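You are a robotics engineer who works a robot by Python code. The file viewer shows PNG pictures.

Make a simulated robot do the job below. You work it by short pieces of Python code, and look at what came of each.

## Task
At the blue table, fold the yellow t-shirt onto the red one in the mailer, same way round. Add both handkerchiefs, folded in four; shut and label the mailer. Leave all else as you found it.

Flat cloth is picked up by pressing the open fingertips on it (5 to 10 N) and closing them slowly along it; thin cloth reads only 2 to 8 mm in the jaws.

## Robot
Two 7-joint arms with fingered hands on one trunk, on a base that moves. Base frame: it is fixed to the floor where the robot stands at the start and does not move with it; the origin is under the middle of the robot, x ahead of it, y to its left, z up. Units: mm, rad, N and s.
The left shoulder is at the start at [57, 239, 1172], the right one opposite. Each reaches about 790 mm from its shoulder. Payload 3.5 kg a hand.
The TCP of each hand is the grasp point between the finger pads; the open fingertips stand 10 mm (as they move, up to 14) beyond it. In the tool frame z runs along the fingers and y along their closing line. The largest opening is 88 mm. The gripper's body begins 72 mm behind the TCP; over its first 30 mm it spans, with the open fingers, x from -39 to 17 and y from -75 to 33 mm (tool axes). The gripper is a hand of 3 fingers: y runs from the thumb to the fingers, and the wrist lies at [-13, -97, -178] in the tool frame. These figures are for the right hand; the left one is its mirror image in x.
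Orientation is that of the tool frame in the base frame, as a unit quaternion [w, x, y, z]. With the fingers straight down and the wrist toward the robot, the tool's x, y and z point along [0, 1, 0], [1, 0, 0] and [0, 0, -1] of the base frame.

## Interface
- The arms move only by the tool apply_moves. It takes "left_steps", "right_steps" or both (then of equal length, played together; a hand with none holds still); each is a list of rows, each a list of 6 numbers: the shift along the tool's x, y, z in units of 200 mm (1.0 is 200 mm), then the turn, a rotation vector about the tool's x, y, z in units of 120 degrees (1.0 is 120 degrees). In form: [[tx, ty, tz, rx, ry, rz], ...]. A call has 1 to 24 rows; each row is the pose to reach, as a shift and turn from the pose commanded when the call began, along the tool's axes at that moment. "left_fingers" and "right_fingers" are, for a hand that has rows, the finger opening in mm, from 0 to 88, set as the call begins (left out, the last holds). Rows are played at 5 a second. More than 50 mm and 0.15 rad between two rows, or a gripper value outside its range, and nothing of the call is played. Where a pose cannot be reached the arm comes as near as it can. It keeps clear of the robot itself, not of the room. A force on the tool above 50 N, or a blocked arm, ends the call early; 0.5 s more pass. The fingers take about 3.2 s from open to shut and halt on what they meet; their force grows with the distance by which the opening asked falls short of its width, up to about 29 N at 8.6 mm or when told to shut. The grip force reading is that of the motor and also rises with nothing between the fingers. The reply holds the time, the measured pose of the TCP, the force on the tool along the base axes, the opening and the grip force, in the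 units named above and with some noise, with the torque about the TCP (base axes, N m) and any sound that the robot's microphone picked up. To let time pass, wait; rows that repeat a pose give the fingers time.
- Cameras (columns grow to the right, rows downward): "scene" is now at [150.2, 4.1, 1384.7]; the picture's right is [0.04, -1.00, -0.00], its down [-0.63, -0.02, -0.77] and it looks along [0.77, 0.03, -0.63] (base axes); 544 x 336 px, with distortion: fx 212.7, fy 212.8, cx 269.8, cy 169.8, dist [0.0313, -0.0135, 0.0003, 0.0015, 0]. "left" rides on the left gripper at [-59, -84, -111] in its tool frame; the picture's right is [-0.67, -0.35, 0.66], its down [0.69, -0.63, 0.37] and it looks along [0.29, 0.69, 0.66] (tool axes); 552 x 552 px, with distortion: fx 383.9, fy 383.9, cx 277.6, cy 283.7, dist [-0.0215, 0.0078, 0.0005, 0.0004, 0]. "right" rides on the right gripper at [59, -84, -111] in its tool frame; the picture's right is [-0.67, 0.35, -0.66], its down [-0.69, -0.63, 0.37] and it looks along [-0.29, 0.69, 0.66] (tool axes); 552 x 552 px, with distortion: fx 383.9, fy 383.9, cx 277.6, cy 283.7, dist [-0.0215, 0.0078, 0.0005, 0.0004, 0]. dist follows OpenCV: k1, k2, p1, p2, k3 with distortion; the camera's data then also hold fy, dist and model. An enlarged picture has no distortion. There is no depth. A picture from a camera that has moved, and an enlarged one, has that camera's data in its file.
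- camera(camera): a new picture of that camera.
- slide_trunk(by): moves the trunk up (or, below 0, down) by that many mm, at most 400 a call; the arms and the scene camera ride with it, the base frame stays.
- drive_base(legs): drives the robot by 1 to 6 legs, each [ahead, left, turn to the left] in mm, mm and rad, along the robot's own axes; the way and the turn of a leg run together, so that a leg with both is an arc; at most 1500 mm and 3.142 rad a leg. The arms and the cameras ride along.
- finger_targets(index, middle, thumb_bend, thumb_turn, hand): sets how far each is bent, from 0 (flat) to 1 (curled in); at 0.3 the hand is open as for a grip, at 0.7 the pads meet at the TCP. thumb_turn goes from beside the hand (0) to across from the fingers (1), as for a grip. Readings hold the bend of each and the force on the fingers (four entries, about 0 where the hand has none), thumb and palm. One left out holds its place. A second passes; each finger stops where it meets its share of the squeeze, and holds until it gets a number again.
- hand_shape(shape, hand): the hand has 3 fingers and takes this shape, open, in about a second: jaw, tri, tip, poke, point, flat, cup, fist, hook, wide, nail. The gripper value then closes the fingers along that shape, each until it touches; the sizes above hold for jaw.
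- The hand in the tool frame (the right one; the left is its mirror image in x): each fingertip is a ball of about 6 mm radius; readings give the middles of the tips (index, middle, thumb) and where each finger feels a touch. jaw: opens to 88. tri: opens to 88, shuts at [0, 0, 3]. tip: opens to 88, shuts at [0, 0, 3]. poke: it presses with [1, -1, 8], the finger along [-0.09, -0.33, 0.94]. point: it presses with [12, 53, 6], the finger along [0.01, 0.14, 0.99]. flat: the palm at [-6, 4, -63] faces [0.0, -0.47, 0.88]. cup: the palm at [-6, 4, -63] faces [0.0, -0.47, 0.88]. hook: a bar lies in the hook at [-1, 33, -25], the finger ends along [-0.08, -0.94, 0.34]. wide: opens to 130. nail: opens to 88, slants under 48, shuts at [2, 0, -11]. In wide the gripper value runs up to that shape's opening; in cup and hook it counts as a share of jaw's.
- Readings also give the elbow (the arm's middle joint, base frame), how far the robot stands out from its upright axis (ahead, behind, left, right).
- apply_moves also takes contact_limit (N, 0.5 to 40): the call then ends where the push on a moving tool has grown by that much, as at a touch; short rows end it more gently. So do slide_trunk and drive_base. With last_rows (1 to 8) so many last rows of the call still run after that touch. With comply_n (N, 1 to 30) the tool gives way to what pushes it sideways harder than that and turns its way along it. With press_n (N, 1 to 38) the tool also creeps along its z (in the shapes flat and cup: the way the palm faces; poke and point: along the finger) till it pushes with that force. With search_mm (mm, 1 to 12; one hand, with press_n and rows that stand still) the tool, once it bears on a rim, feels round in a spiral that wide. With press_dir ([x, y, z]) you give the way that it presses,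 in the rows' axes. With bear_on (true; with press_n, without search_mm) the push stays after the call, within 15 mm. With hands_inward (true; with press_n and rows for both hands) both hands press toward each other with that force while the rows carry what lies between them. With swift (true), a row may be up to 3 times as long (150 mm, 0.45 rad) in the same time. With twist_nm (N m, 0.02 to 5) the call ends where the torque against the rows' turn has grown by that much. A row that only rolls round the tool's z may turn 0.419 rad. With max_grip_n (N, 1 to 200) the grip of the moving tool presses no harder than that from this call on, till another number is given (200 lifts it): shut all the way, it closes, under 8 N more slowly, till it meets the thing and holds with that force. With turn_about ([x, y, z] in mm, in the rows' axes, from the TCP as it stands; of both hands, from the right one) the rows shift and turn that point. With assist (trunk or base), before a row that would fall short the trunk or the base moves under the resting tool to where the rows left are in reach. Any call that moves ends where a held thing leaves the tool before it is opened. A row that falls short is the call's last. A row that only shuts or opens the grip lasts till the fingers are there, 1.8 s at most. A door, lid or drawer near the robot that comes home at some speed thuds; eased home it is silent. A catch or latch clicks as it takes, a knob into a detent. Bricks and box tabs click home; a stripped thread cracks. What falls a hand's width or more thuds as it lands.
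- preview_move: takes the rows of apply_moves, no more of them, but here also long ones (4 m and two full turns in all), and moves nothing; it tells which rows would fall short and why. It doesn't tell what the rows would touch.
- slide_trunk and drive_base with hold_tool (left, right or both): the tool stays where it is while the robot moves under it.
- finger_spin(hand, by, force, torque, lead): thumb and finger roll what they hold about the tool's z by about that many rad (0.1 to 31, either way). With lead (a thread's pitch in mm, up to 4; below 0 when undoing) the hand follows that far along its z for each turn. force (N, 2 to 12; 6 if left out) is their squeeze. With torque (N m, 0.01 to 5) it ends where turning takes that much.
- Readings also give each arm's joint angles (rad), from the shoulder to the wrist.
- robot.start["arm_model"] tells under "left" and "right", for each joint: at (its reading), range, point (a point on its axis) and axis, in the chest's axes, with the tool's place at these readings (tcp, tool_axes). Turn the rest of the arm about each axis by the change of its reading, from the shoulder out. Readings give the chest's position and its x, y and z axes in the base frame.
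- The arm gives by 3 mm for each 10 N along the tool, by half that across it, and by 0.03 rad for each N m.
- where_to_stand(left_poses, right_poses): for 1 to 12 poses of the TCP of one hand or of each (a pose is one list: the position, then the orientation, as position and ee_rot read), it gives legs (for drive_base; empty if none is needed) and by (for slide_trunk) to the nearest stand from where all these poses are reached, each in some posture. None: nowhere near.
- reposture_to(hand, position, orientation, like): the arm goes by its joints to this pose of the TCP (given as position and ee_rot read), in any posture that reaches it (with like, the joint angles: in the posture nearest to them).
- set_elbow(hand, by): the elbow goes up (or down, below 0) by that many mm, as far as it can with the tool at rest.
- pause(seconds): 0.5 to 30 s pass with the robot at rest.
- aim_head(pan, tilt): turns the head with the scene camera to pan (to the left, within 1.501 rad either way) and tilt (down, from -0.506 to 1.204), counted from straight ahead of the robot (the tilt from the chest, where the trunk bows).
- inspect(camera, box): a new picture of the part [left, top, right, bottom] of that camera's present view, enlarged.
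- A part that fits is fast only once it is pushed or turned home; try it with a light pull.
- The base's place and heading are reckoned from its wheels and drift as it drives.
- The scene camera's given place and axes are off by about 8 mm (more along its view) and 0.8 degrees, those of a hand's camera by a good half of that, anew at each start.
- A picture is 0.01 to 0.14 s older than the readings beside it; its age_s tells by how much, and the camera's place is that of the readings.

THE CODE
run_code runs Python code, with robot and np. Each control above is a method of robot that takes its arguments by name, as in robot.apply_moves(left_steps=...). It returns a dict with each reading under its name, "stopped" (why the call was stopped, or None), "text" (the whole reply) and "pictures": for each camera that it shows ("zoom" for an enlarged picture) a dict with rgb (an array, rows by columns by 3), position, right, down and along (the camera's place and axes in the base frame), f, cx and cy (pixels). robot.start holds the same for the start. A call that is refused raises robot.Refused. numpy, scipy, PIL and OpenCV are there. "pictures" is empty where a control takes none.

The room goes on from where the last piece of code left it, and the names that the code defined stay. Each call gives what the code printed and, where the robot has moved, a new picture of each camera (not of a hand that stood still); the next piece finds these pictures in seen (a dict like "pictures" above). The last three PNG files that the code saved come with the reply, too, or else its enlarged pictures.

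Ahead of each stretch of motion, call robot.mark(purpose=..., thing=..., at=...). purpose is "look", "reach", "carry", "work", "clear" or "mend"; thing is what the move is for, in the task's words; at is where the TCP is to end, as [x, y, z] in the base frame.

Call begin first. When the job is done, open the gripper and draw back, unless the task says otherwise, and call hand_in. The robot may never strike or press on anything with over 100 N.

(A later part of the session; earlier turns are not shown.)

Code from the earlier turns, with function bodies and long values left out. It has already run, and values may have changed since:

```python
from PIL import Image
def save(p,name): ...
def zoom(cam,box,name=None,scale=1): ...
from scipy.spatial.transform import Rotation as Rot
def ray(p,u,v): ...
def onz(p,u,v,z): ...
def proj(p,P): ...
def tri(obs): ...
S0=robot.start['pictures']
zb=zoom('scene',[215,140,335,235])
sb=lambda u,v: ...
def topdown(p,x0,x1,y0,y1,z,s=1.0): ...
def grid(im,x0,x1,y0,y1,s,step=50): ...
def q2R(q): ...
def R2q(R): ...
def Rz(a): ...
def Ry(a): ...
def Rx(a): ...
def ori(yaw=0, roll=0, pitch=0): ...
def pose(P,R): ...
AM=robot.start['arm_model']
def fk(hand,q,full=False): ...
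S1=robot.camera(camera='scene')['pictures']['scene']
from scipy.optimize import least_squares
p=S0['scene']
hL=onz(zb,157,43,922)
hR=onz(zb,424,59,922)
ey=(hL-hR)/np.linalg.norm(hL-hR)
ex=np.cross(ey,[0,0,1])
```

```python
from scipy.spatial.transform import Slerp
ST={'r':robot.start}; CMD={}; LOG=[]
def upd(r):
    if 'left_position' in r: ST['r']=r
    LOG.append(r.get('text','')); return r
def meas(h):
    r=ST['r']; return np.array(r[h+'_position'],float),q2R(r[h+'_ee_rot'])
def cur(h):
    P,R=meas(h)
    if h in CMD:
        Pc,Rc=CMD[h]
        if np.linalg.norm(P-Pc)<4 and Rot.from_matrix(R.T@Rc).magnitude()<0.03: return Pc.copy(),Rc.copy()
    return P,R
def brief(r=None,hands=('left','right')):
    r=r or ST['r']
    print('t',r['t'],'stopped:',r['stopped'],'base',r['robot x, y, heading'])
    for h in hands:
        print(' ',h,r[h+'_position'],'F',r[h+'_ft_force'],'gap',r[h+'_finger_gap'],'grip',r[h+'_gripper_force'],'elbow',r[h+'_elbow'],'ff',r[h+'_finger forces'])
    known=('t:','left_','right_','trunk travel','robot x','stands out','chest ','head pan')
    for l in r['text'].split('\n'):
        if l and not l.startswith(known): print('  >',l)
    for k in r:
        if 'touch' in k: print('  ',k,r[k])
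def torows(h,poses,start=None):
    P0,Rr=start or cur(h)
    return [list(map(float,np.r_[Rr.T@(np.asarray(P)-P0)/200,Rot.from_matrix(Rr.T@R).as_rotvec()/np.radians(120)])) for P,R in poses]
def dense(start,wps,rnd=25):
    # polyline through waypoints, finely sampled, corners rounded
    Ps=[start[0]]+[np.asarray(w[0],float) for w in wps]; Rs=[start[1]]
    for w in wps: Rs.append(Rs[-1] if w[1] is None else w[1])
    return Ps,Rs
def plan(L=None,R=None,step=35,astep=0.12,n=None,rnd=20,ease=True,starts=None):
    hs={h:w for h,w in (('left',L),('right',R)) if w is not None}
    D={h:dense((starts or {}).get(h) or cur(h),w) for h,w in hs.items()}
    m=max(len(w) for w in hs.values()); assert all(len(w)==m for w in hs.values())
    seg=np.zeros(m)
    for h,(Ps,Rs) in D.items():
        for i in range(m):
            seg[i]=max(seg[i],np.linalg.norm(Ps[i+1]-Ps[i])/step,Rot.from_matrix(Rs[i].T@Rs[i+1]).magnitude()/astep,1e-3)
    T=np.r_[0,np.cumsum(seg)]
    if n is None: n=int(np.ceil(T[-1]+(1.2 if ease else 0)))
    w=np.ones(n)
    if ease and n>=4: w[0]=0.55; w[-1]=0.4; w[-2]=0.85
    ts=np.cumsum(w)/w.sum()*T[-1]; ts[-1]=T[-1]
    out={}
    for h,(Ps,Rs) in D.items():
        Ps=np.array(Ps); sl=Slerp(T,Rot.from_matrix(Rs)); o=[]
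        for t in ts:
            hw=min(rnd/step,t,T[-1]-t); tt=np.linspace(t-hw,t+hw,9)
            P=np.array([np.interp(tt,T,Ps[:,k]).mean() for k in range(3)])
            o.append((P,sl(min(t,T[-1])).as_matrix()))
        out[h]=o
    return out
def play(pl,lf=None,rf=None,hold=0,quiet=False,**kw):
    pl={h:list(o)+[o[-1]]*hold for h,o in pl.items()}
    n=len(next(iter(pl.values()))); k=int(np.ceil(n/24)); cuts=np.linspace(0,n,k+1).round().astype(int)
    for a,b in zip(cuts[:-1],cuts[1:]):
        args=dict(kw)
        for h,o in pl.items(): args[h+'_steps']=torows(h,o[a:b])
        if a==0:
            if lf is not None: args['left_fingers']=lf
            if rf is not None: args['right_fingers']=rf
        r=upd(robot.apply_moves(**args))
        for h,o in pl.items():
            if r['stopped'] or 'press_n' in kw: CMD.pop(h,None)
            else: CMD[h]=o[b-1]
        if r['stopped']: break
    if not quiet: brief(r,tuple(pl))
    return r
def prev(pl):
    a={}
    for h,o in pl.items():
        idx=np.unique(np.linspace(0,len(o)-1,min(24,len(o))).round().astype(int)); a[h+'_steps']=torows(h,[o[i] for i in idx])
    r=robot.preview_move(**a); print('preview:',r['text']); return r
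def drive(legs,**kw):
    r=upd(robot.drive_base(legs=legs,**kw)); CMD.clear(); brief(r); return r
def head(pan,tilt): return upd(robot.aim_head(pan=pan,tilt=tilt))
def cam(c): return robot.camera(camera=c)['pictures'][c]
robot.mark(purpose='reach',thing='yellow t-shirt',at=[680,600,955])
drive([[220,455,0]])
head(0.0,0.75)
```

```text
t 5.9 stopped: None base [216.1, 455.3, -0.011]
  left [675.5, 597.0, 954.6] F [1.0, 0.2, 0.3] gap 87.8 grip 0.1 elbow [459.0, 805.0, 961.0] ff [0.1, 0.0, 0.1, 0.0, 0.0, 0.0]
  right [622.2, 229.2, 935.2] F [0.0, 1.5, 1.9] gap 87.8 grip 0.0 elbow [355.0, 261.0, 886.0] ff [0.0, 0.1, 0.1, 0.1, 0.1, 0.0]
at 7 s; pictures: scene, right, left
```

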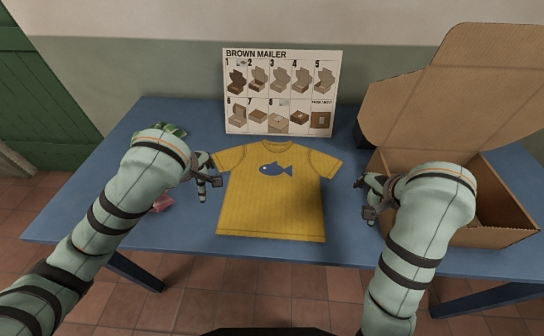

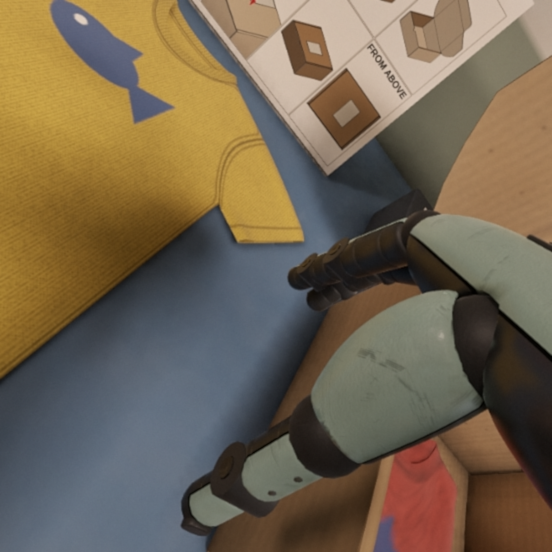

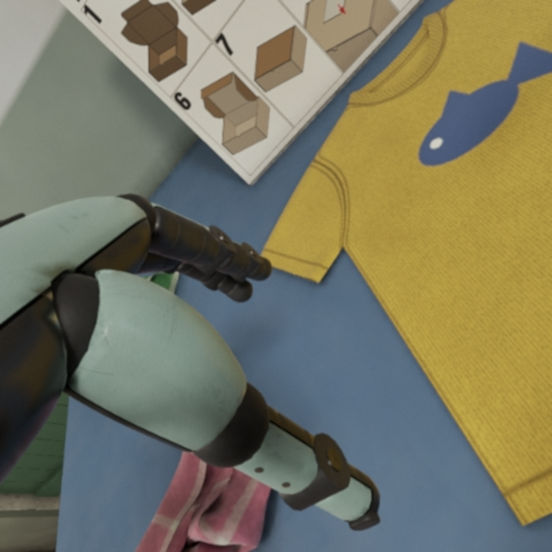

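```python
S2=dict(seen)
z2=zoom('scene',[190,130,370,250],'a.png',2)
zoom('scene',[330,100,400,170],'b.png',1.5)
zoom('right',[200,110,340,260],'c.png',1.5)
for nm,obs in dict(eye=[(S2['left'],436,143.5),(S2['right'],82,19)],tailA=[(S2['left'],521,42),(S2['right'],174,107)],fin=[(S2['left'],450,91),(S2['right'],143,55)],colR=[(S2['left'],440,11),(S2['right'],234,74)]).items(): print(nm,tri(obs))
```

```text
eye (array([842.6, 453.8, 809.3]), [0.9, 0.9])
tailA (array([851.4, 357.7, 811.1]), [0.0, 0.0])
fin (array([875.1, 410.6, 808.3]), [0.1, 0.1])
colR (array([953.4, 351.3, 821.3]), [2.3, 2.3])
at 7 s; pictures: a.png, b.png, c.png
```

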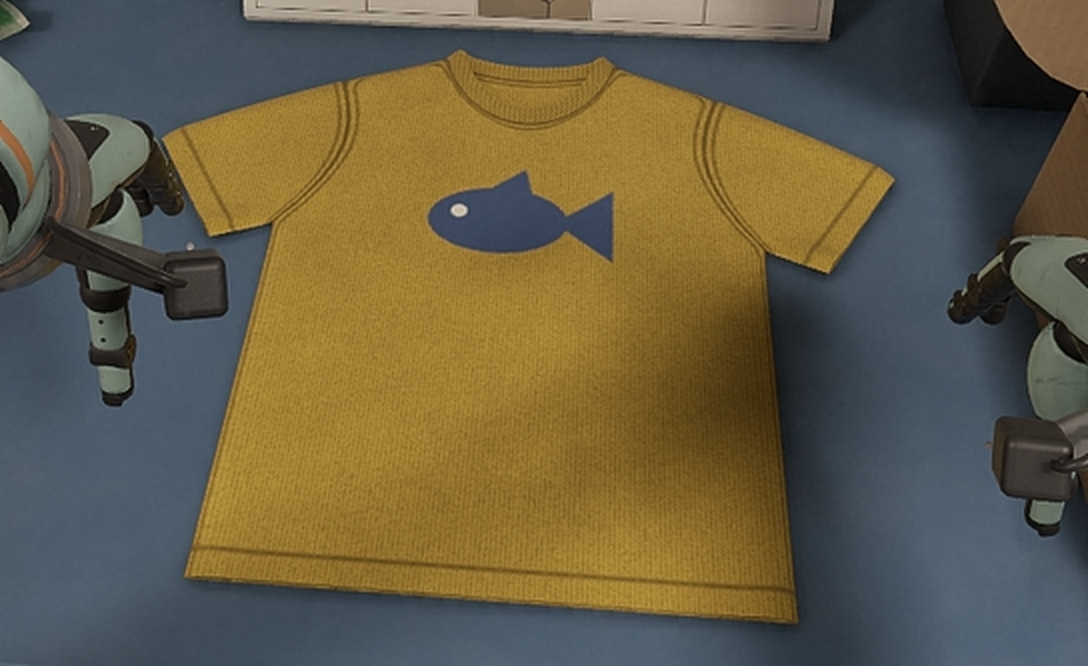

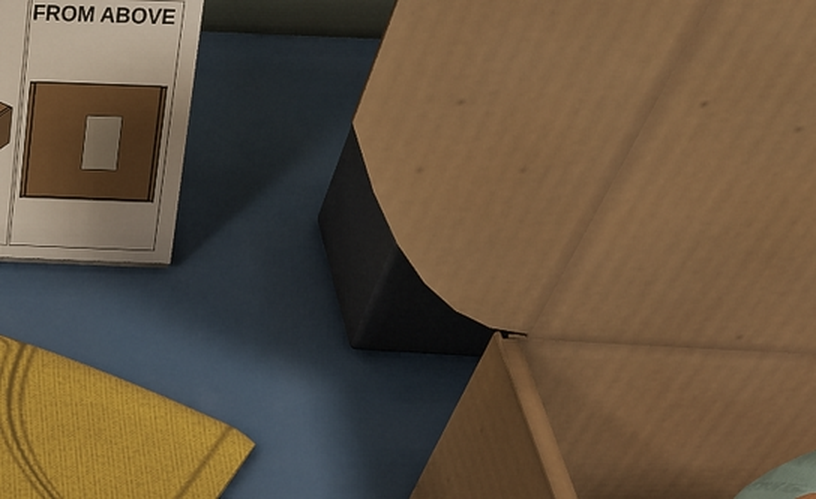

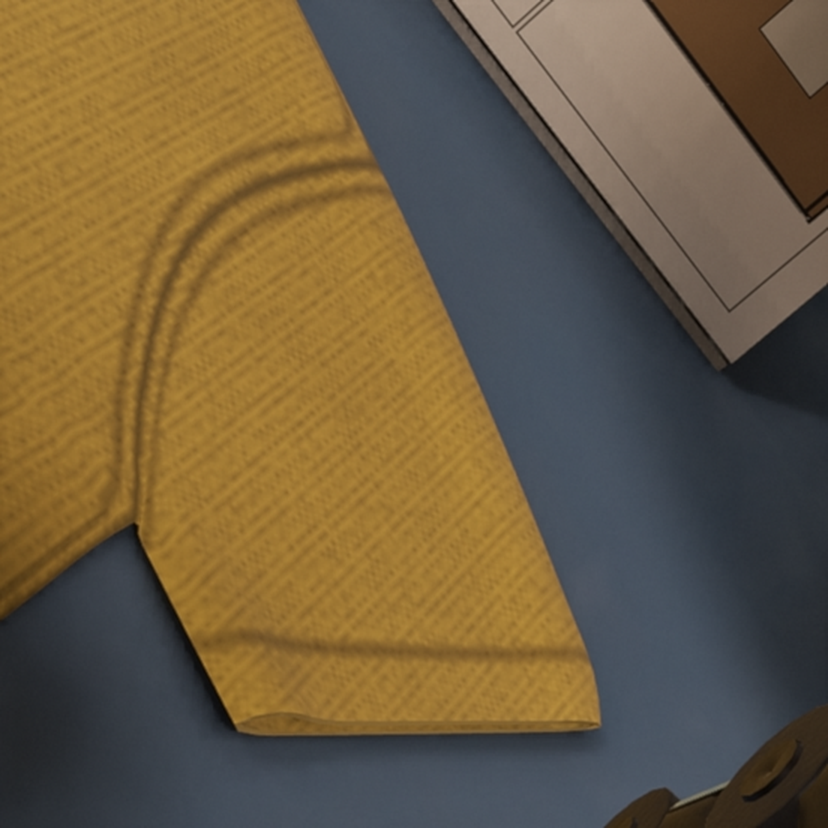

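```python
B=(530,1030,130,690)
ims=[grid(topdown(p,*B,809,1.0),*B,1.0,50) for p in (z2,S2['left'],S2['right'])]
Image.fromarray(np.hstack(ims)).save('a.png')
Image.fromarray(np.hstack([S2['left']['rgb'],S2['right']['rgb']])).resize((2208,1104),Image.LANCZOS).save('b.png')
```

```text
at 7 s; pictures: a.png
```

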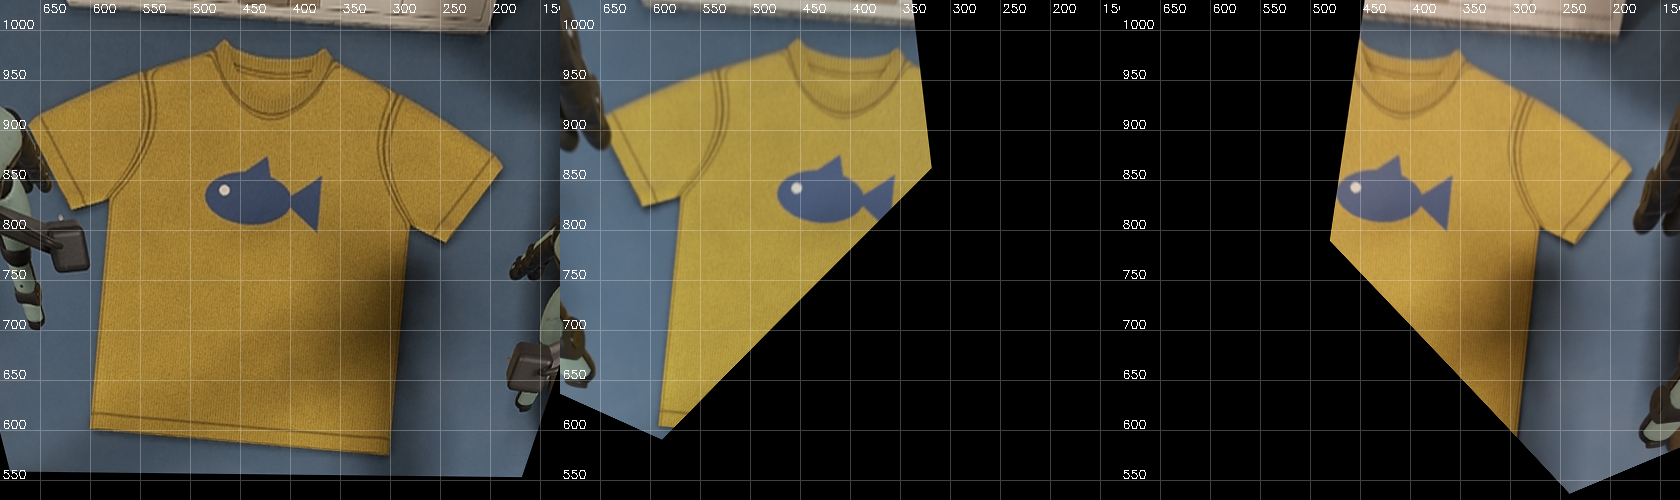

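```python
pairs=[((840,465.5),(842.5,454)),((873,423),(875,411)),((854,369),(854,357)),((821,619),(823.5,608)),((830,582),(833,570)),((602,600),(603,591)),((862,188),(860.5,179)),((787,245),(786,236)),((804,281),(803,272)),((989,466),(990,453))]
CAL=[(z2,proj(z2,[a[0],a[1],809])[0],np.array([b[0],b[1],809.])) for a,b in pairs]
def corr(p,th):
    A=np.stack([p['right'],p['down'],p['along']],1); A2=A@Rot.from_rotvec(th[3:]).as_matrix()
    q=dict(p); q['position']=np.asarray(p['position'])+A@th[:3]; q['right'],q['down'],q['along']=A2.T; return q
def fitcal():
    def res(th):
        o=[]
        for p,uv,X in CAL:
            O,d=ray(corr(p,th),*uv); o+=list(np.cross(X-O,d)/1.5)
        return np.r_[o,th[:3]/np.array([5,5,8]),th[3:]/0.01]
    s=least_squares(res,np.zeros(6),x_scale=[5,5,5,.01,.01,.01]); print(s.x[:3],np.degrees(s.x[3:]),np.abs(s.fun).max()*1.5); return s.x
TH=fitcal()
def sc(box=None):
    p=zoom('scene',box) if box else cam('scene')
    return corr(p,TH)
z2c=corr(z2,TH)
SH={k:onz(z2c,u/2,v/2,809) for k,(u,v) in dict(hemL=(185,577),hemR=(797,623),pitL=(273,221),pitR=(766,255),colL=(461,50),colR=(604,57),neckL=(440,60),neckR=(626,70),seamL=(342,81),seamR=(713,101),slvR=(894,180),slvRi=(830,272),slvLi=(212,236)).items()}
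for k,v in SH.items(): print(k,v)
for nm,uv in dict(eye=(459,211)).items(): print(nm,onz(z2c,uv[0]/2,uv[1]/2,809))
sf=corr(S2['scene'],TH)
for uv in ((21,237),(272,261),(540,278)): print('edge',onz(sf,*uv,805))
def chest():
    r=ST['r']; return np.array(r['chest position']),np.array(r['chest axes']).T
def ik(h,P,R,q0=None,ch=None):
    C,A=ch or chest(); Pc=A.T@(np.asarray(P)-C); Rc=A.T@R
    q0=np.array(q0 if q0 is not None else ST['r'][h+'_joint angles']); rg=np.array(AM[h]['range'])
    def res(q):
        p,r=fk(h,q); return np.r_[p-Pc,300*Rot.from_matrix(Rc.T@r).as_rotvec(),1.0*(q-q0)]
    s=least_squares(res,np.clip(q0,rg[:,0]+.03,rg[:,1]-.03),bounds=(rg[:,0]+.02,rg[:,1]-.02))
    pts=fk(h,s.x,True)[2]
    return s.x,np.linalg.norm(s.fun[:6]),C+A@pts[3],C+A@pts[5]
print(chest())
```

```text
[4.5 1.5 3.3] [0.2 0.5 0.4] 1.7156569370909267
hemL [604.3 590.5 809. ]
hemR [575.  294.1 809. ]
pitL [834.1 569.5 809. ]
pitR [801.2 269.5 809. ]
colL [990.6 452.3 809. ]
colR [981.4 352.1 809. ]
neckL [980.4 467.1 809. ]
neckR [967.6 337.9 809. ]
seamL [960.2 534.3 809. ]
seamR [935.5 282.  809. ]
slvR [860.8 177.1 809. ]
slvRi [787.4 233.5 809. ]
slvLi [822.8 605.5 809. ]
eye [840.1 454.6 809. ]
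edge [ 610.5 1112.1  805. ]
edge [531.8 437.5 805. ]
edge [ 481.5 -202.1  805. ]
(array([ 220.7,  454.2, 1172.8]), array([[ 1. ,  0. ,  0.1],
       [-0. ,  1. , -0. ],
       [-0.1, -0. ,  1. ]]))
at 7 s; pictures: none, as the robot has not moved
```

```python
SA=-5.7; SO=np.array([589.7,442.3,0]); ZT=806
def sp(u,v,h): return SO+Rz(SA)@np.array([u,v,0])+np.array([0,0,ZT+h])
def chest_at(x,y,hd):
    A=Rz(np.degrees(hd))@Ry(np.degrees(0.115)); return np.array([x,y,1172.8])+Rz(np.degrees(hd))@np.array([6,0,0]),A
def margin(h,q):
    rg=np.array(AM[h]['range']); return np.minimum(q-rg[:,0],rg[:,1]-q).min()
for st in ((350,440,-0.1),(350,440,-0.2)):
  ch=chest_at(*st); print(st)
  for h,u,R in (('left',358,ori(SA-90,15)),('right',20,ori(SA+90))):
    q=None
    for v,hh in ((80,60),(80,8),(-80,175),(-80,8),(80,175)):
        q,e,el,wr=ik(h,sp(u,v,hh),R,q,ch); print(h,v,hh,np.round(q,2).tolist(),round(e,1),round(margin(h,q),2),el,wr)
```

```text
(350, 440, -0.1)
left 80 60 [0.89, 0.27, -0.15, 1.17, 1.47, -1.73, -0.78] 0.0 0.67 [666.1 684.2 983.1] [ 929.8  586.1 1041.1]
left 80 8 [0.86, 0.23, -0.16, 1.04, 1.4, -1.59, -0.95] 0.0 0.64 [657.9 677.4 973.2] [929.8 586.1 989.1]
left -80 175 [1.22, 0.06, -0.25, 1.06, 1.38, -1.75, -0.46] 0.0 0.46 [ 699.4  588.6 1054.3] [ 913.9  426.9 1156.1]
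left -80 8 [1.08, -0.01, -0.32, 0.73, 1.22, -1.28, -0.92] 0.0 0.39 [ 672.8  581.2 1013.1] [913.9 426.9 989.1]
left 80 175 [1.06, 0.47, -0.31, 1.3, 1.76, -1.82, -0.49] 0.0 0.87 [ 701.5  719.3 1043.6] [ 929.8  586.1 1156.1]
right 80 60 [0.24, -0.22, -0.72, 2.03, 1.14, -2.21, 0.16] 0.0 0.18 [430.6 277.6 883.9] [ 620.5  422.2 1043.8]
right 80 8 [0.19, -0.14, -0.75, 1.94, 1.01, -1.95, -0.03] 0.0 0.26 [417.4 255.2 876.1] [620.5 422.2 991.7]
right -80 175 [0.55, 0.21, -0.34, 2.49, 2.39, -2.84, 1.1] 5.7 0.02 [526.  145.2 911.3] [ 611.2  264.6 1158.3]
right -80 8 [-0.02, 0.05, -0.38, 2.26, 1.43, -2.26, -0.14] 0.0 0.25 [355.7 191.9 867.3] [604.6 263.  991.8]
right 80 175 [0.74, -0.09, -0.71, 2.16, 1.68, -2.44, 0.86] 0.0 0.31 [562.4 250.8 935.7] [ 620.5  422.2 1158.8]
(350, 440, -0.2)
left 80 60 [0.77, 0.34, -0.07, 1.31, 1.49, -1.79, -0.71] 0.0 0.74 [671.9 687.5 965.5] [ 929.8  586.1 1041.1]
left 80 8 [0.74, 0.3, -0.07, 1.2, 1.41, -1.65, -0.88] 0.0 0.71 [660.9 681.  954. ] [929.8 586.1 989.1]
left -80 175 [1.11, 0.15, -0.2, 1.23, 1.4, -1.84, -0.35] 0.0 0.55 [ 712.6  589.4 1031.2] [ 913.9  426.9 1156.1]
left -80 8 [0.94, 0.08, -0.27, 0.96, 1.19, -1.38, -0.8] 0.0 0.48 [678.1 590.8 982.8] [913.9 426.9 989.1]
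left 80 175 [0.95, 0.58, -0.25, 1.44, 1.79, -1.85, -0.41] 0.0 0.98 [ 713.2  727.5 1031.1] [ 929.8  586.1 1156.1]
right 80 60 [0.26, -0.26, -0.76, 1.96, 1.15, -2.2, 0.11] 0.0 0.14 [421.6 283.8 889.6] [ 620.5  422.2 1043.8]
right 80 8 [0.22, -0.19, -0.79, 1.86, 1.03, -1.95, -0.08] 0.0 0.22 [408.4 263.4 880.9] [620.5 422.2 991.7]
right -80 175 [0.79, 0.53, -0.61, 2.44, 1.93, -2.0, 0.61] 0.0 0.07 [539.7  47.4 980.4] [ 604.6  263.  1158.8]
right -80 8 [0.33, 0.48, -0.74, 2.2, 1.42, -1.71, -0.04] 0.0 0.31 [415.4  65.6 903.8] [604.6 263.  991.8]
right 80 175 [1.02, 0.09, -0.89, 2.09, 1.61, -1.94, 0.74] 0.0 0.42 [603.3 187.7 993.8] [ 620.5  422.2 1158.8]
at 7 s; pictures: none, as the robot has not moved
```

```python
STAND=(352,490,-0.15)
ch=chest_at(*STAND)
RL=ori(SA-90,15); RR=ori(SA+90)
for h,u,R in (('left',358,RL),('right',20,RR)):
    q=None
    for v,hh in ((80,60),(80,8),(40,180),(210,8),(45,8),(215,180)):
        q,e,el,wr=ik(h,sp(u,v,hh),R,q,ch); print(h,v,hh,np.round(q,2).tolist(),round(e,1),round(margin(h,q),2),el,wr)
def base():
    x,y,hd=ST['r']['robot x, y, heading']; return np.array([x,y,0.]),hd
def before(st,P,R):
    b,hd=base(); D=Rz(np.degrees(hd-st[2]))
    return b+D@(np.asarray(P)-np.array([st[0],st[1],0])),D@R
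def legto(st):
    b,hd=base(); d=Rz(-np.degrees(hd)).dot(np.array([st[0],st[1],0])-b); a=st[2]-hd
    if abs(a)>1e-4: d=Rz(-np.degrees(a/2))@d*(a/2)/np.sin(a/2)
    return [[float(d[0]),float(d[1]),float(a)]]
tl=before(STAND,sp(358,80,70),RL); tr=before(STAND,sp(20,80,70),RR)
print(tl[0],tr[0],legto(STAND))
pl=plan(L=[tl],R=[tr],step=35); print(len(pl['left'])); prev(pl)
```

```text
left 80 60 [0.89, 0.26, -0.21, 1.19, 1.43, -1.65, -0.72] 0.0 0.66 [679.4 714.2 982.5] [ 929.8  586.1 1041.1]
left 80 8 [0.86, 0.23, -0.22, 1.07, 1.36, -1.52, -0.88] 0.0 0.63 [670.1 707.7 972. ] [929.8 586.1 989.1]
left 40 180 [1.1, 0.3, -0.28, 1.27, 1.59, -1.83, -0.39] 0.0 0.7 [ 716.7  700.8 1038.9] [ 925.9  546.3 1161.1]
left 210 8 [0.77, 0.43, -0.1, 1.09, 1.58, -1.65, -1.01] 0.0 0.83 [662.7 777.6 973. ] [942.7 715.4 989.1]
left 45 8 [0.9, 0.17, -0.26, 1.02, 1.31, -1.46, -0.86] 0.0 0.58 [673.6 687.4 977.7] [926.4 551.2 989.1]
left 215 180 [0.96, 0.67, -0.21, 1.34, 1.93, -1.9, -0.55] 0.0 0.93 [ 699.5  820.2 1046.2] [ 943.2  720.4 1161.1]
right 80 60 [0.18, -0.2, -0.63, 2.12, 1.29, -2.36, 0.14] 0.0 0.21 [409.9 316.7 879.4] [ 620.5  422.2 1043.8]
right 80 8 [0.12, -0.12, -0.65, 2.02, 1.12, -2.08, -0.11] 0.0 0.28 [390.6 297.6 872.9] [620.5 422.2 991.7]
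right 40 180 [0.83, 0.29, -0.68, 2.35, 1.84, -2.16, 0.79] 0.0 0.16 [582.2 177.9 965. ] [ 616.6  382.4 1163.8]
right 210 8 [0.72, -0.06, -1.1, 1.65, 1.07, -1.48, 0.25] 0.0 0.34 [543.7 286.5 927. ] [633.4 551.6 991.8]
right 45 8 [0.56, 0.44, -1.0, 2.12, 1.25, -1.51, 0.17] 0.0 0.39 [501.  134.  922.3] [617.1 387.4 991.7]
right 215 180 [1.19, -0.05, -0.96, 1.84, 1.5, -1.77, 0.73] 0.0 0.36 [ 636.4  301.8 1031.2] [ 633.9  556.6 1163.8]
[806.9 535.1 876. ] [469.2 520.7 876. ] [[138.19456632496156, 47.5851146653185, -0.142]]
15
preview: every row is in reach
left fingertips at the last pose, as now bent (base frame): [[804.0, 486.0, 875.0], [818.0, 486.0, 878.0], [804.0, 585.0, 877.0]]
right fingertips at the last pose, as now bent (base frame): [[462.0, 570.0, 875.0], [476.0, 571.0, 874.0], [471.0, 471.0, 876.0]]
at 7 s; pictures: scene
```

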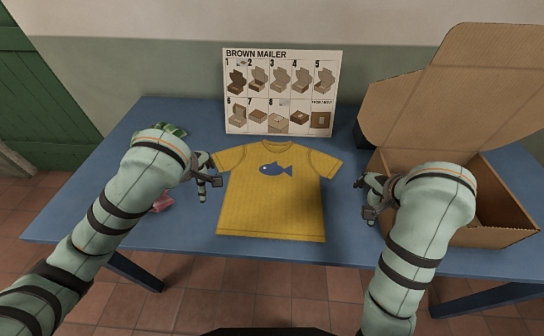

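```python
robot.mark(purpose='reach',thing='yellow t-shirt',at=list(sp(358,80,70)))
r=play(pl,lf=40,rf=40)
if not r['stopped'] and r['right_elbow'][1]>200:
    drive(legto(STAND))
    head(0.1,0.9)
print(ST['r']['right_joint angles'],ST['r']['left_joint angles'],ST['r']['left_fingertips'],ST['r']['chest position'])
```

```text
t 11.4 stopped: None base [210.6, 453.5, -0.008]
  left [806.4, 535.5, 878.4] F [-0.7, -0.1, -1.2] gap 39.2 grip 0.1 elbow [517.0, 768.0, 1008.0] ff [0.0, 0.1, 0.0, 0.1, 0.0, 0.1]
  right [469.0, 520.5, 877.7] F [0.3, 0.3, 0.7] gap 38.7 grip 0.1 elbow [410.0, 190.0, 907.0] ff [0.1, 0.0, 0.0, 0.0, 0.0, 0.0]
  > left joints allow a turn about the tool's z of: [1.047, -1.92]
  > right joints allow a turn about the tool's z of: [1.222, -4.712]
[0.56, 0.202, -0.874, 2.183, 1.368, -1.918, 0.396] [0.937, 0.459, -0.492, 1.278, 1.592, -1.471, -0.634] [[-4.6, 24.2, 4.6], [8.6, 25.8, 2.6], [-0.4, -26.5, 3.7]] [221.1, 454.2, 1173.2]
at 11 s; pictures: scene, right, left
```

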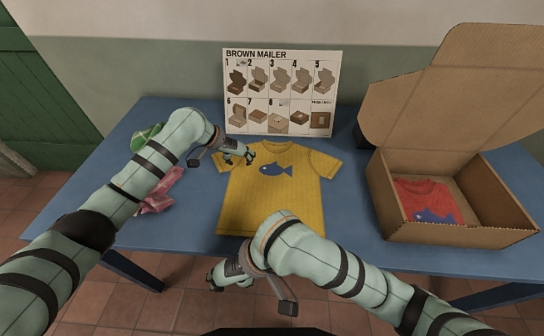

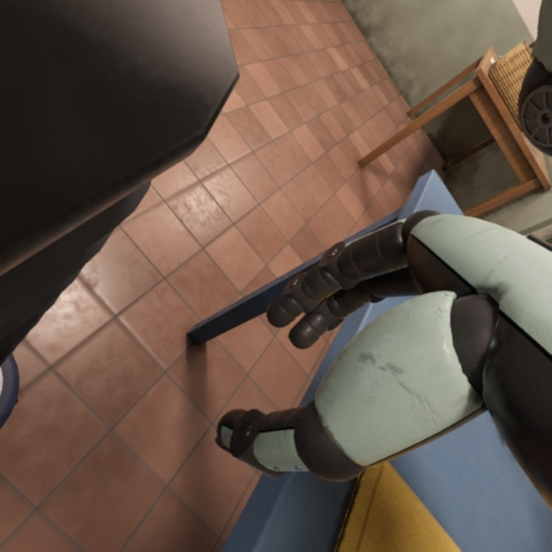

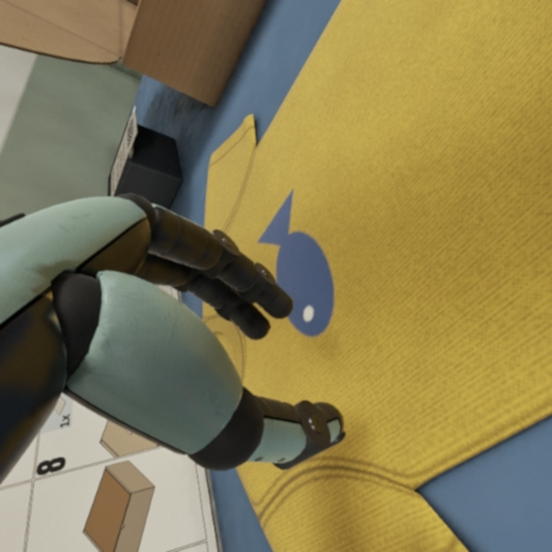

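```python
S3=dict(seen)
def rel(p,b,hd):
    q=dict(p); D=Rz(-np.degrees(hd)); q['position']=D@(p['position']-b)
    for k in ('right','down','along'): q[k]=D@p[k]
    return q
a=rel(corr(S1,TH),np.array([-2.4,2.2,0]),-0.002); b,hd=base(); c=rel(S3['right'],b,hd)
for uv1 in ((700,797),(770,797),(640,840),(1030,885)):
    for uv2 in ((238,75),(205,140),(220,0)):
        print(uv1,uv2,tri([(a,uv1[0]/3,uv1[1]/3),(c,*uv2)]))
print(c['position'])
for z in (300,600,700,800): print(z,onz(a,770/3,797/3,z),onz(a,1030/3,885/3,z),onz(a,700/3,797/3,z))
zoom('scene',[375,150,455,230],'a.png',1.5)
zoom('left',[90,90,200,220],'b.png',1.2)
```

```text
(700, 797) (238, 75) (array([171.6, 117.1, 915.5]), [3.9, 3.9])
(700, 797) (205, 140) (array([175.5, 125.4, 878.8]), [4.7, 4.7])
(700, 797) (220, 0) (array([162.9, 110.5, 932.4]), [3.8, 3.8])
(770, 797) (238, 75) (array([181.3,  71.4, 939.8]), [3.7, 3.7])
(770, 797) (205, 140) (array([184.3,  74.3, 917.5]), [4.3, 4.3])
(770, 797) (220, 0) (array([175.1,  68.4, 950.4]), [1.5, 1.5])
(640, 840) (238, 75) (array([151.3, 152.6, 894.3]), [16.5, 16.5])
(640, 840) (205, 140) (array([154.4, 166.5, 845.2]), [19.0, 19.0])
(640, 840) (220, 0) (array([140.6, 145. , 914.1]), [5.9, 5.9])
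(1030, 885) (238, 75) (array([ 190.5,  -60. , 1006.9]), [21.5, 21.5])
(1030, 885) (205, 140) (array([ 189.2,  -58.9, 1014.7]), [21.0, 21.0])
(1030, 885) (220, 0) (array([ 192.4,  -58. , 1002. ]), [23.8, 23.8])
[203.6 -17.8 988.2]
300 [249.5 150.1 300. ] [ 247.4 -234.8  300. ] [219.4 252.5 300. ]
600 [215.8 112.7 600. ] [ 214.3 -162.6  600. ] [194.3 185.9 600. ]
700 [204.6 100.2 700. ] [ 203.3 -138.6  700. ] [185.9 163.7 700. ]
800 [193.3  87.7 800. ] [ 192.3 -114.5  800. ] [177.6 141.5 800. ]
at 11 s; pictures: a.png, b.png
```

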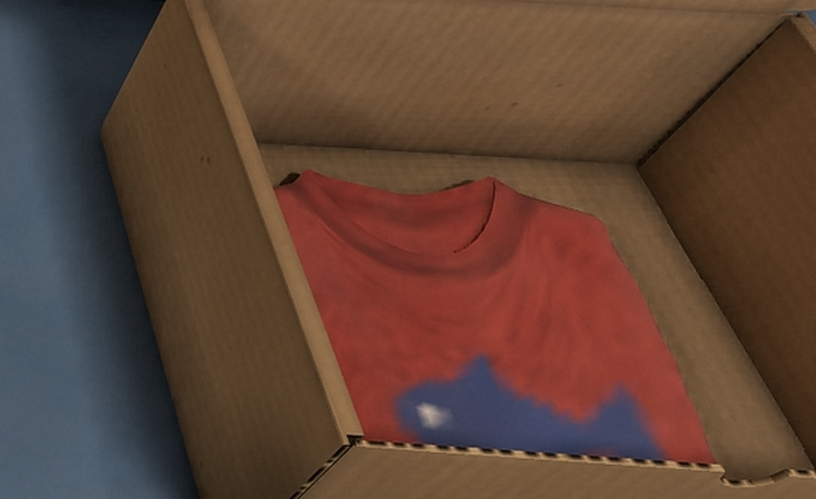

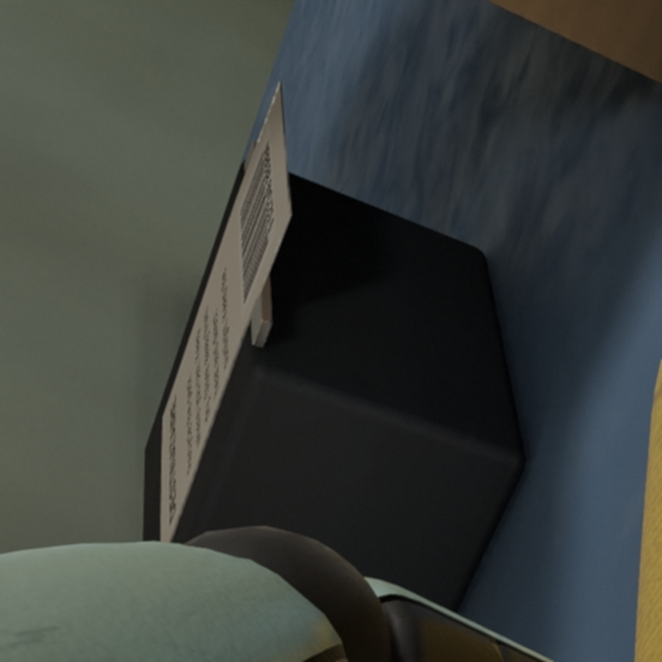

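```python
for uv in ((238,75),(205,140),(152,180),(120,222),(60,290),(0,365),(100,208),(0,272)):
    print(uv,[onz(c,*uv,z) for z in (900,850,806,740)])
```

```text
(238, 75) [array([169. , 148.3, 900. ]), array([149.4, 242.4, 850. ]), array([132.1, 325.2, 806. ]), array([106.2, 449.5, 740. ])]
(205, 140) [array([184.5,  99.4, 900. ]), array([173.7, 165.8, 850. ]), array([164.1, 224.2, 806. ]), array([149.8, 311.9, 740. ])]
(152, 180) [array([186. ,  66.8, 900. ]), array([176. , 114.8, 850. ]), array([167.2, 157. , 806. ]), array([154. , 220.3, 740. ])]
(120, 222) [array([190.4,  47.7, 900. ]), array([182.9,  84.9, 850. ]), array([176.2, 117.6, 806. ]), array([166.3, 166.6, 740. ])]
(60, 290) [array([194.6,  23. , 900. ]), array([189.5,  46.2, 850. ]), array([185. ,  66.5, 806. ]), array([178.3,  97.1, 740. ])]
(0, 365) [array([198.7,   4.2, 900. ]), array([195.8,  16.6, 850. ]), array([193.3,  27.6, 806. ]), array([189.6,  44. , 740. ])]
(100, 208) [array([184.7,  46.4, 900. ]), array([173.9,  82.7, 850. ]), array([164.5, 114.7, 806. ]), array([150.3, 162.7, 740. ])]
(0, 272) [array([184.6,  17.3, 900. ]), array([173.7,  37.2, 850. ]), array([164.2,  54.7, 806. ]), array([149.9,  81. , 740. ])]
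at 11 s; pictures: none, as the robot has not moved
```

```python
STAND=(322,490,-0.15)
robot.mark(purpose='reach',thing='yellow t-shirt',at=list(sp(335,80,70)))
drive(legto(STAND))
head(0.1,0.9)
print(ST['r']['stands out'],ST['r']['chest position'])
```

```text
t 13.2 stopped: None base [327.8, 492.8, -0.155]
  left [925.6, 482.9, 878.5] F [-0.3, -0.1, 0.2] gap 39.2 grip 0.2 elbow [673.0, 755.0, 1008.0] ff [0.0, 0.0, 0.0, 0.0, 0.0, 0.0]
  right [589.7, 517.9, 877.6] F [1.0, -0.2, 0.3] gap 38.7 grip 0.0 elbow [483.0, 199.0, 907.0] ff [0.0, 0.0, 0.0, 0.0, 0.1, 0.1]
[610.0, 260.0, 390.0, 340.0] [334.7, 488.1, 1173.2]
at 14 s; pictures: scene, right, left
```

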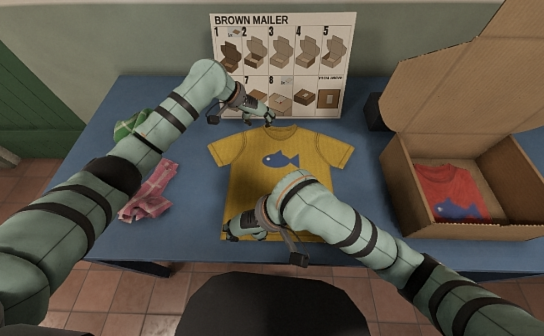

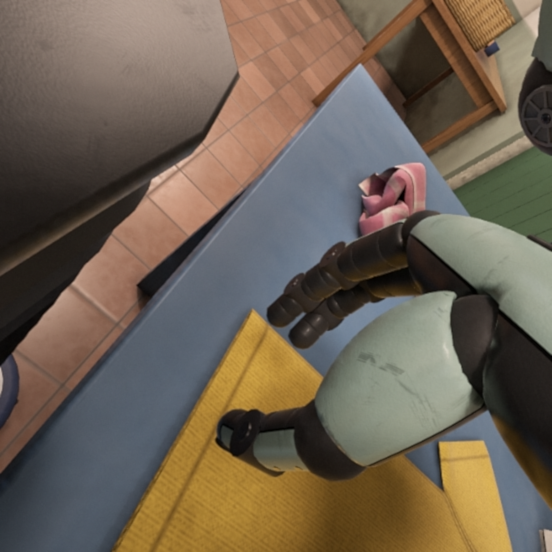

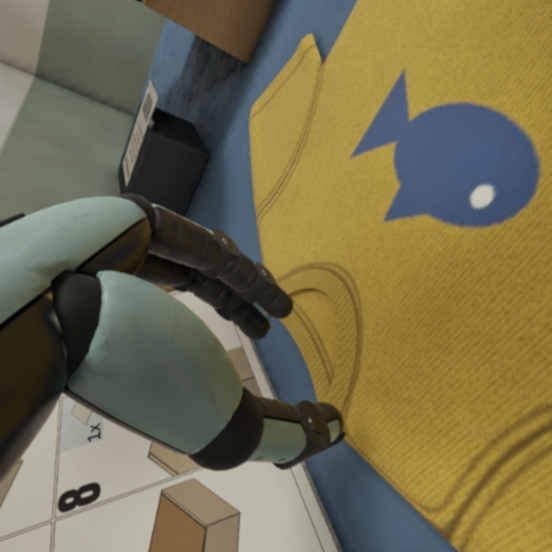

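```python
S4=dict(seen); z4=sc([190,110,370,260])
B=(530,1030,150,710)
ims=[grid(topdown(p,*B,809,1.0),*B,1.0,50) for p in (z4,S4['left'],S4['right'])]
Image.fromarray(np.hstack(ims)).save('a.png')
print('eye',onz(S4['left'],483,196,809),'hemL',onz(S4['right'],253,309,809),'slvLi',onz(S4['right'],440,442,809),'pitL',onz(S4['right'],444,489,809),'slvLo',onz(S4['right'],483,441,809))
```

```text
eye [841.6 465.3 809. ] hemL [610.2 587.7 809. ] slvLi [830.5 605.1 809. ] pitL [836.5 567.9 809. ] slvLo [912.2 645.2 809. ]
at 14 s; pictures: a.png
```

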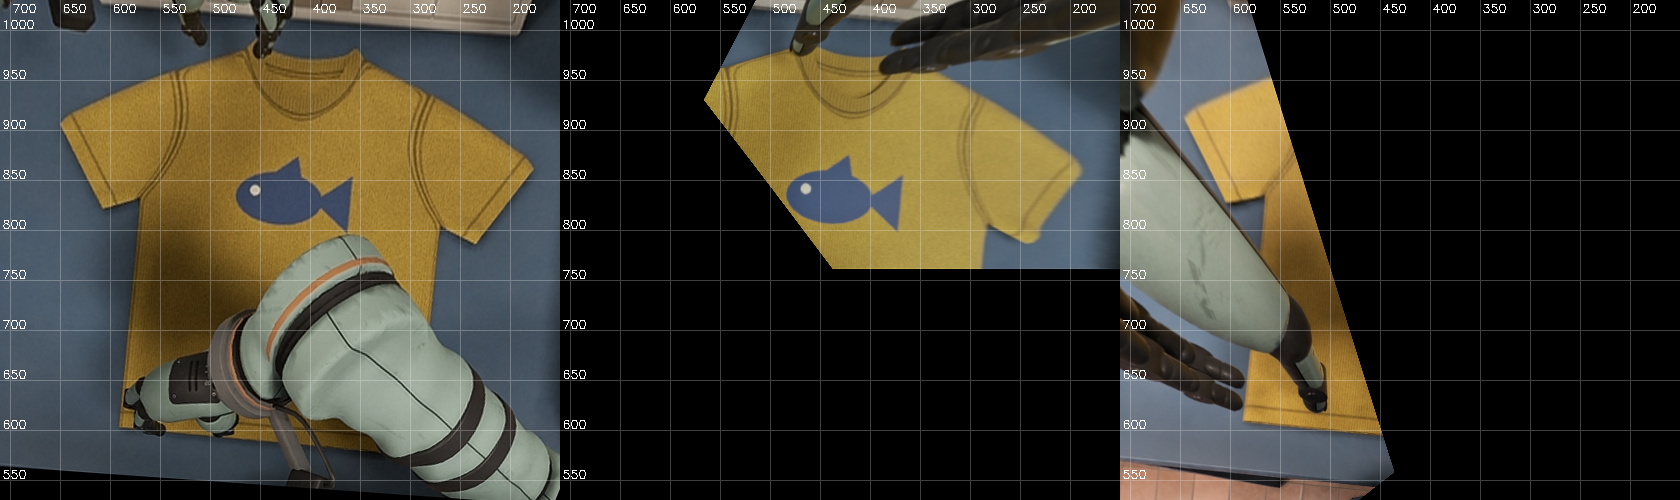

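```python
robot.mark(purpose='reach',thing='yellow t-shirt',at=list(sp(357,80,10)))
pl=plan(L=[(sp(354,80,40),RL),(sp(355,80,20),RL)],R=[(sp(20,80,40),RR),(sp(20,80,20),RR)],step=20)
r=play(pl)
def still(hands,n,**kw):
    a=dict(kw)
    for h in hands: a[h+'_steps']=[[0.0]*6]*n
    r=upd(robot.apply_moves(**a))
    if 'press_n' in kw or r['stopped']:
        for h in hands: CMD.pop(h,None)
    brief(r,hands); return r
r=still(('left','right'),5,press_n=6)
print(r['left_fingertips'],r['right_fingertips'])
```

```text
t 16.3 stopped: None base [327.6, 492.8, -0.155]
  left [950.6, 485.5, 826.5] F [-0.7, -0.8, -0.7] gap 39.2 grip 0.0 elbow [674.0, 729.0, 1005.0] ff [0.0, 0.1, 0.0, 0.0, 0.0, 0.1]
  right [617.2, 520.1, 826.5] F [0.2, -1.6, 2.2] gap 38.7 grip 0.0 elbow [479.0, 192.0, 906.0] ff [0.1, 0.0, 0.1, 0.1, 0.0, 0.0]
  > left joints allow a turn about the tool's z of: [0.524, -1.745]
  > right joints allow a turn about the tool's z of: [1.222, -4.363]
t 17.6 stopped: None base [327.6, 492.8, -0.155]
  left [953.7, 485.1, 816.1] F [-1.5, -1.5, -0.3] gap 39.2 grip 0.1 elbow [674.0, 723.0, 1005.0] ff [0.1, 0.0, 0.0, 0.0, 0.1, 0.0]
  right [617.1, 520.0, 822.3] F [1.5, -1.3, 3.1] gap 38.7 grip 0.2 elbow [477.0, 192.0, 905.0] ff [0.1, 0.0, 0.0, 0.0, 0.0, 0.0]
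  > left joints allow a turn about the tool's z of: [0.524, -1.745]
  > right joints allow a turn about the tool's z of: [1.222, -4.363]
[[-4.6, 24.2, 4.6], [8.6, 25.8, 2.6], [-0.4, -26.5, 3.7]] [[5.2, 25.1, 4.5], [-9.1, 25.0, 2.7], [-0.5, -26.0, 2.6]]
at 18 s; pictures: scene, right, left
```

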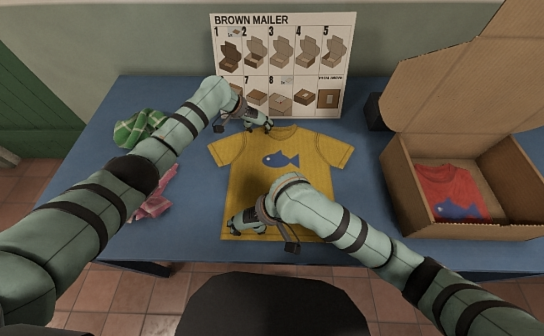

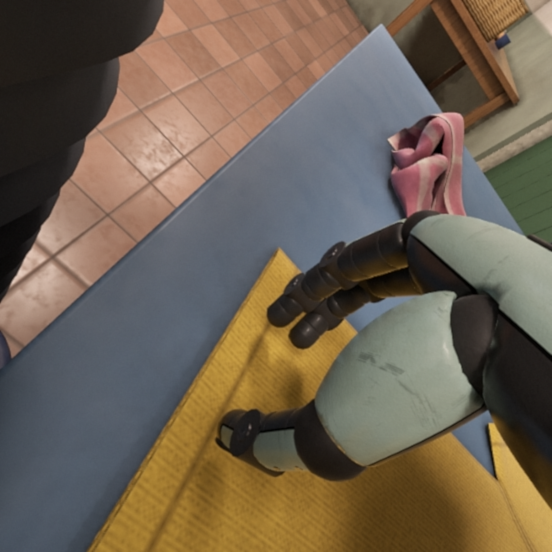

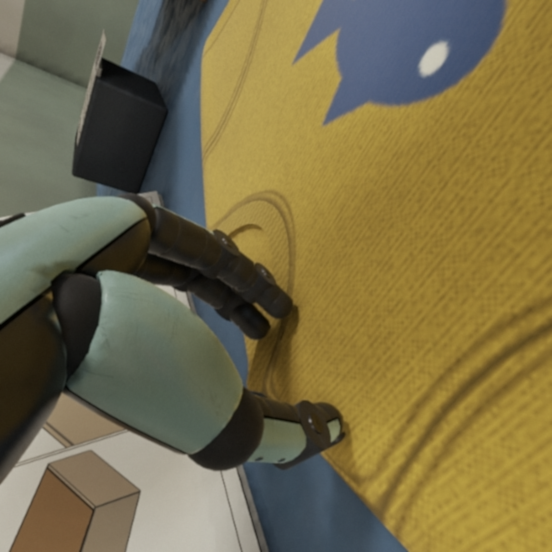

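```python
r=still(('left','right'),7,press_n=8)
print(r['left_fingertips'],r['right_fingertips'])
```

```text
t 19.5 stopped: None base [327.6, 492.8, -0.155]
  left [955.3, 484.4, 811.9] F [-2.3, 0.6, 8.0] gap 39.6 grip 0.1 elbow [675.0, 718.0, 1006.0] ff [0.0, 0.0, 0.1, 0.0, 0.0, 0.0]
  right [616.9, 520.1, 815.2] F [1.6, 0.8, 2.2] gap 38.7 grip 0.0 elbow [474.0, 192.0, 903.0] ff [0.0, 0.1, 0.1, 0.0, 0.0, 0.1]
  > left joints allow a turn about the tool's z of: [0.349, -1.745]
  > right joints allow a turn about the tool's z of: [1.222, -4.363]
[[-4.7, 24.6, 3.0], [8.6, 25.8, 2.6], [-0.4, -26.5, 3.7]] [[5.2, 25.1, 4.5], [-9.1, 25.0, 2.7], [-0.5, -26.0, 2.6]]
at 20 s; pictures: scene, right, left
```

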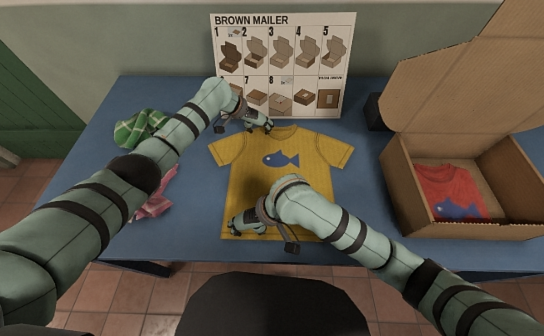

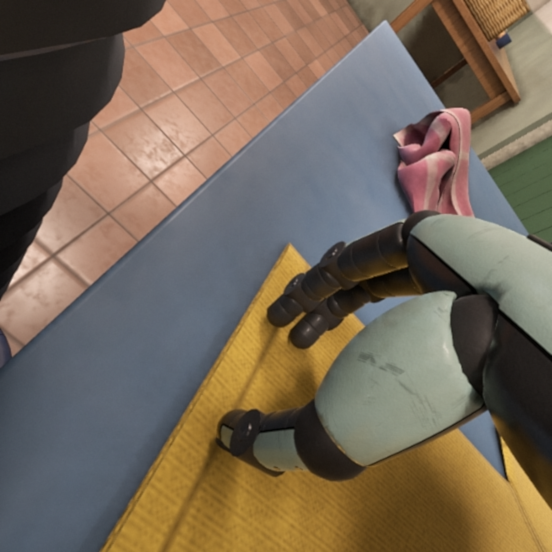

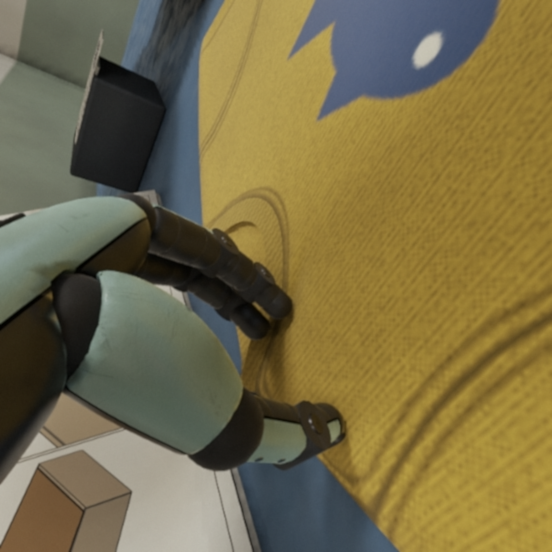

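```python
ZT=802
r=upd(robot.apply_moves(right_steps=[[0,0,0.012,0,0,0],[0,0,0.02,0,0,0],[0,0,0.02,0,0,0],[0,0,0.02,0,0,0]],press_n=8)); CMD.clear(); brief(r)
if r['right_ft_force'][2]>5:
    robot.mark(purpose='work',thing='yellow t-shirt',at=list(sp(357,80,10)))
    r=still(('left','right'),9,press_n=7,left_fingers=0,right_fingers=0)
    print(r['left_fingertips'],r['right_fingertips'])
```

```text
t 20.5 stopped: None base [327.6, 492.8, -0.155]
  left [955.0, 484.4, 811.6] F [-1.1, 1.0, 6.9] gap 40.3 grip 0.0 elbow [675.0, 718.0, 1006.0] ff [0.0, 0.0, 0.0, 0.1, 0.1, 0.1]
  right [617.0, 520.2, 811.6] F [0.1, -0.7, 7.5] gap 39.4 grip 0.0 elbow [472.0, 192.0, 902.0] ff [0.0, 0.1, 0.0, 0.1, 0.0, 0.0]
  > right joints allow a turn about the tool's z of: [1.222, -4.363]
t 24.5 stopped: None base [327.6, 492.8, -0.155]
  left [955.0, 483.8, 812.8] F [0.4, -2.1, 7.3] gap 0.0 grip 29.1 elbow [675.0, 718.9, 1006.0] ff [0.0, 0.0, 0.0, 0.0, 0.1, 0.0]
  right [617.2, 519.5, 811.6] F [0.5, -1.2, 7.3] gap 0.0 grip 28.9 elbow [472.0, 192.0, 903.0] ff [0.0, 0.0, 0.0, 0.0, 0.0, 0.0]
  > left joints allow a turn about the tool's z of: [0.349, -1.745]
  > right joints allow a turn about the tool's z of: [1.222, -4.363]
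[[-3.8, 4.7, 4.1], [9.1, 1.5, 3.4], [-1.2, -7.7, 4.2]] [[4.9, -1.0, 3.5], [-8.8, 1.6, 2.9], [-1.6, -8.0, 2.8]]
at 25 s; pictures: scene, right, left
```

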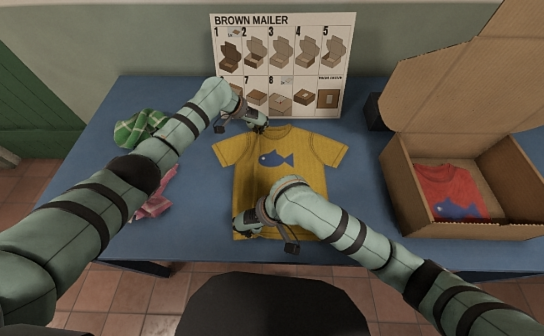

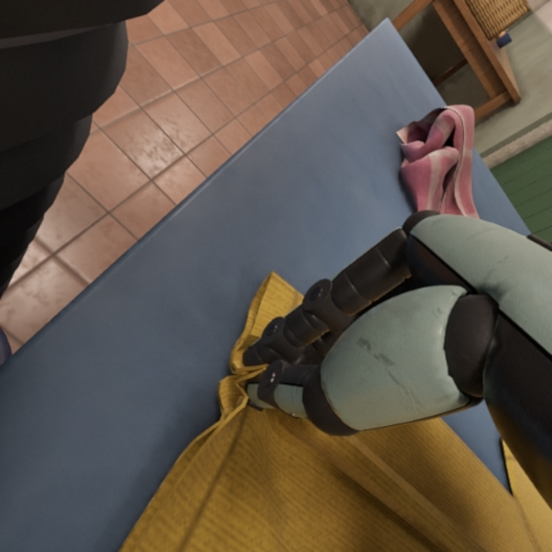

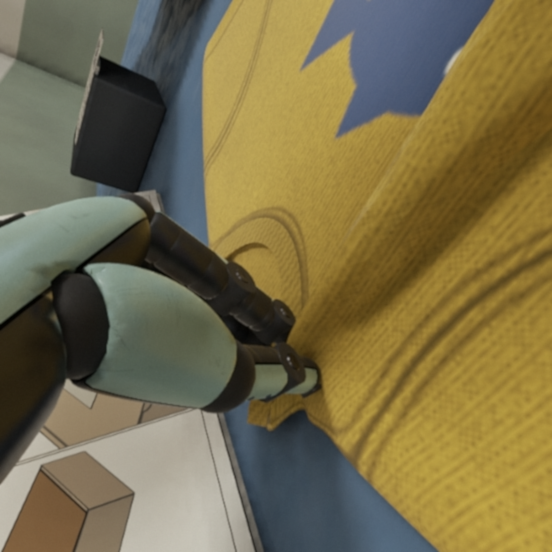

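```python
robot.mark(purpose='work',thing='yellow t-shirt',at=list(sp(359,40,170)))
pl=plan(L=[(sp(359,76,35),RL),(sp(359,40,170),RL)],R=[(sp(20,76,35),RR),(sp(20,40,170),RR)],step=20)
r=play(pl)
```

```text
t 27.1 stopped: None base [327.6, 492.8, -0.155]
  left [952.2, 446.4, 967.9] F [-0.4, -1.1, -1.8] gap 0.0 grip 29.1 elbow [708.0, 717.0, 1068.0] ff [0.1, 0.0, 0.0, 0.1, 0.0, 0.0]
  right [613.2, 479.5, 970.2] F [1.0, -0.4, 1.3] gap 0.0 grip 29.0 elbow [567.0, 150.0, 987.0] ff [0.0, 0.0, 0.1, 0.1, 0.0, 0.1]
  > left joints allow a turn about the tool's z of: [0.698, -2.443]
  > right joints allow a turn about the tool's z of: [1.396, -1.92]
at 27 s; pictures: scene, right, left
```

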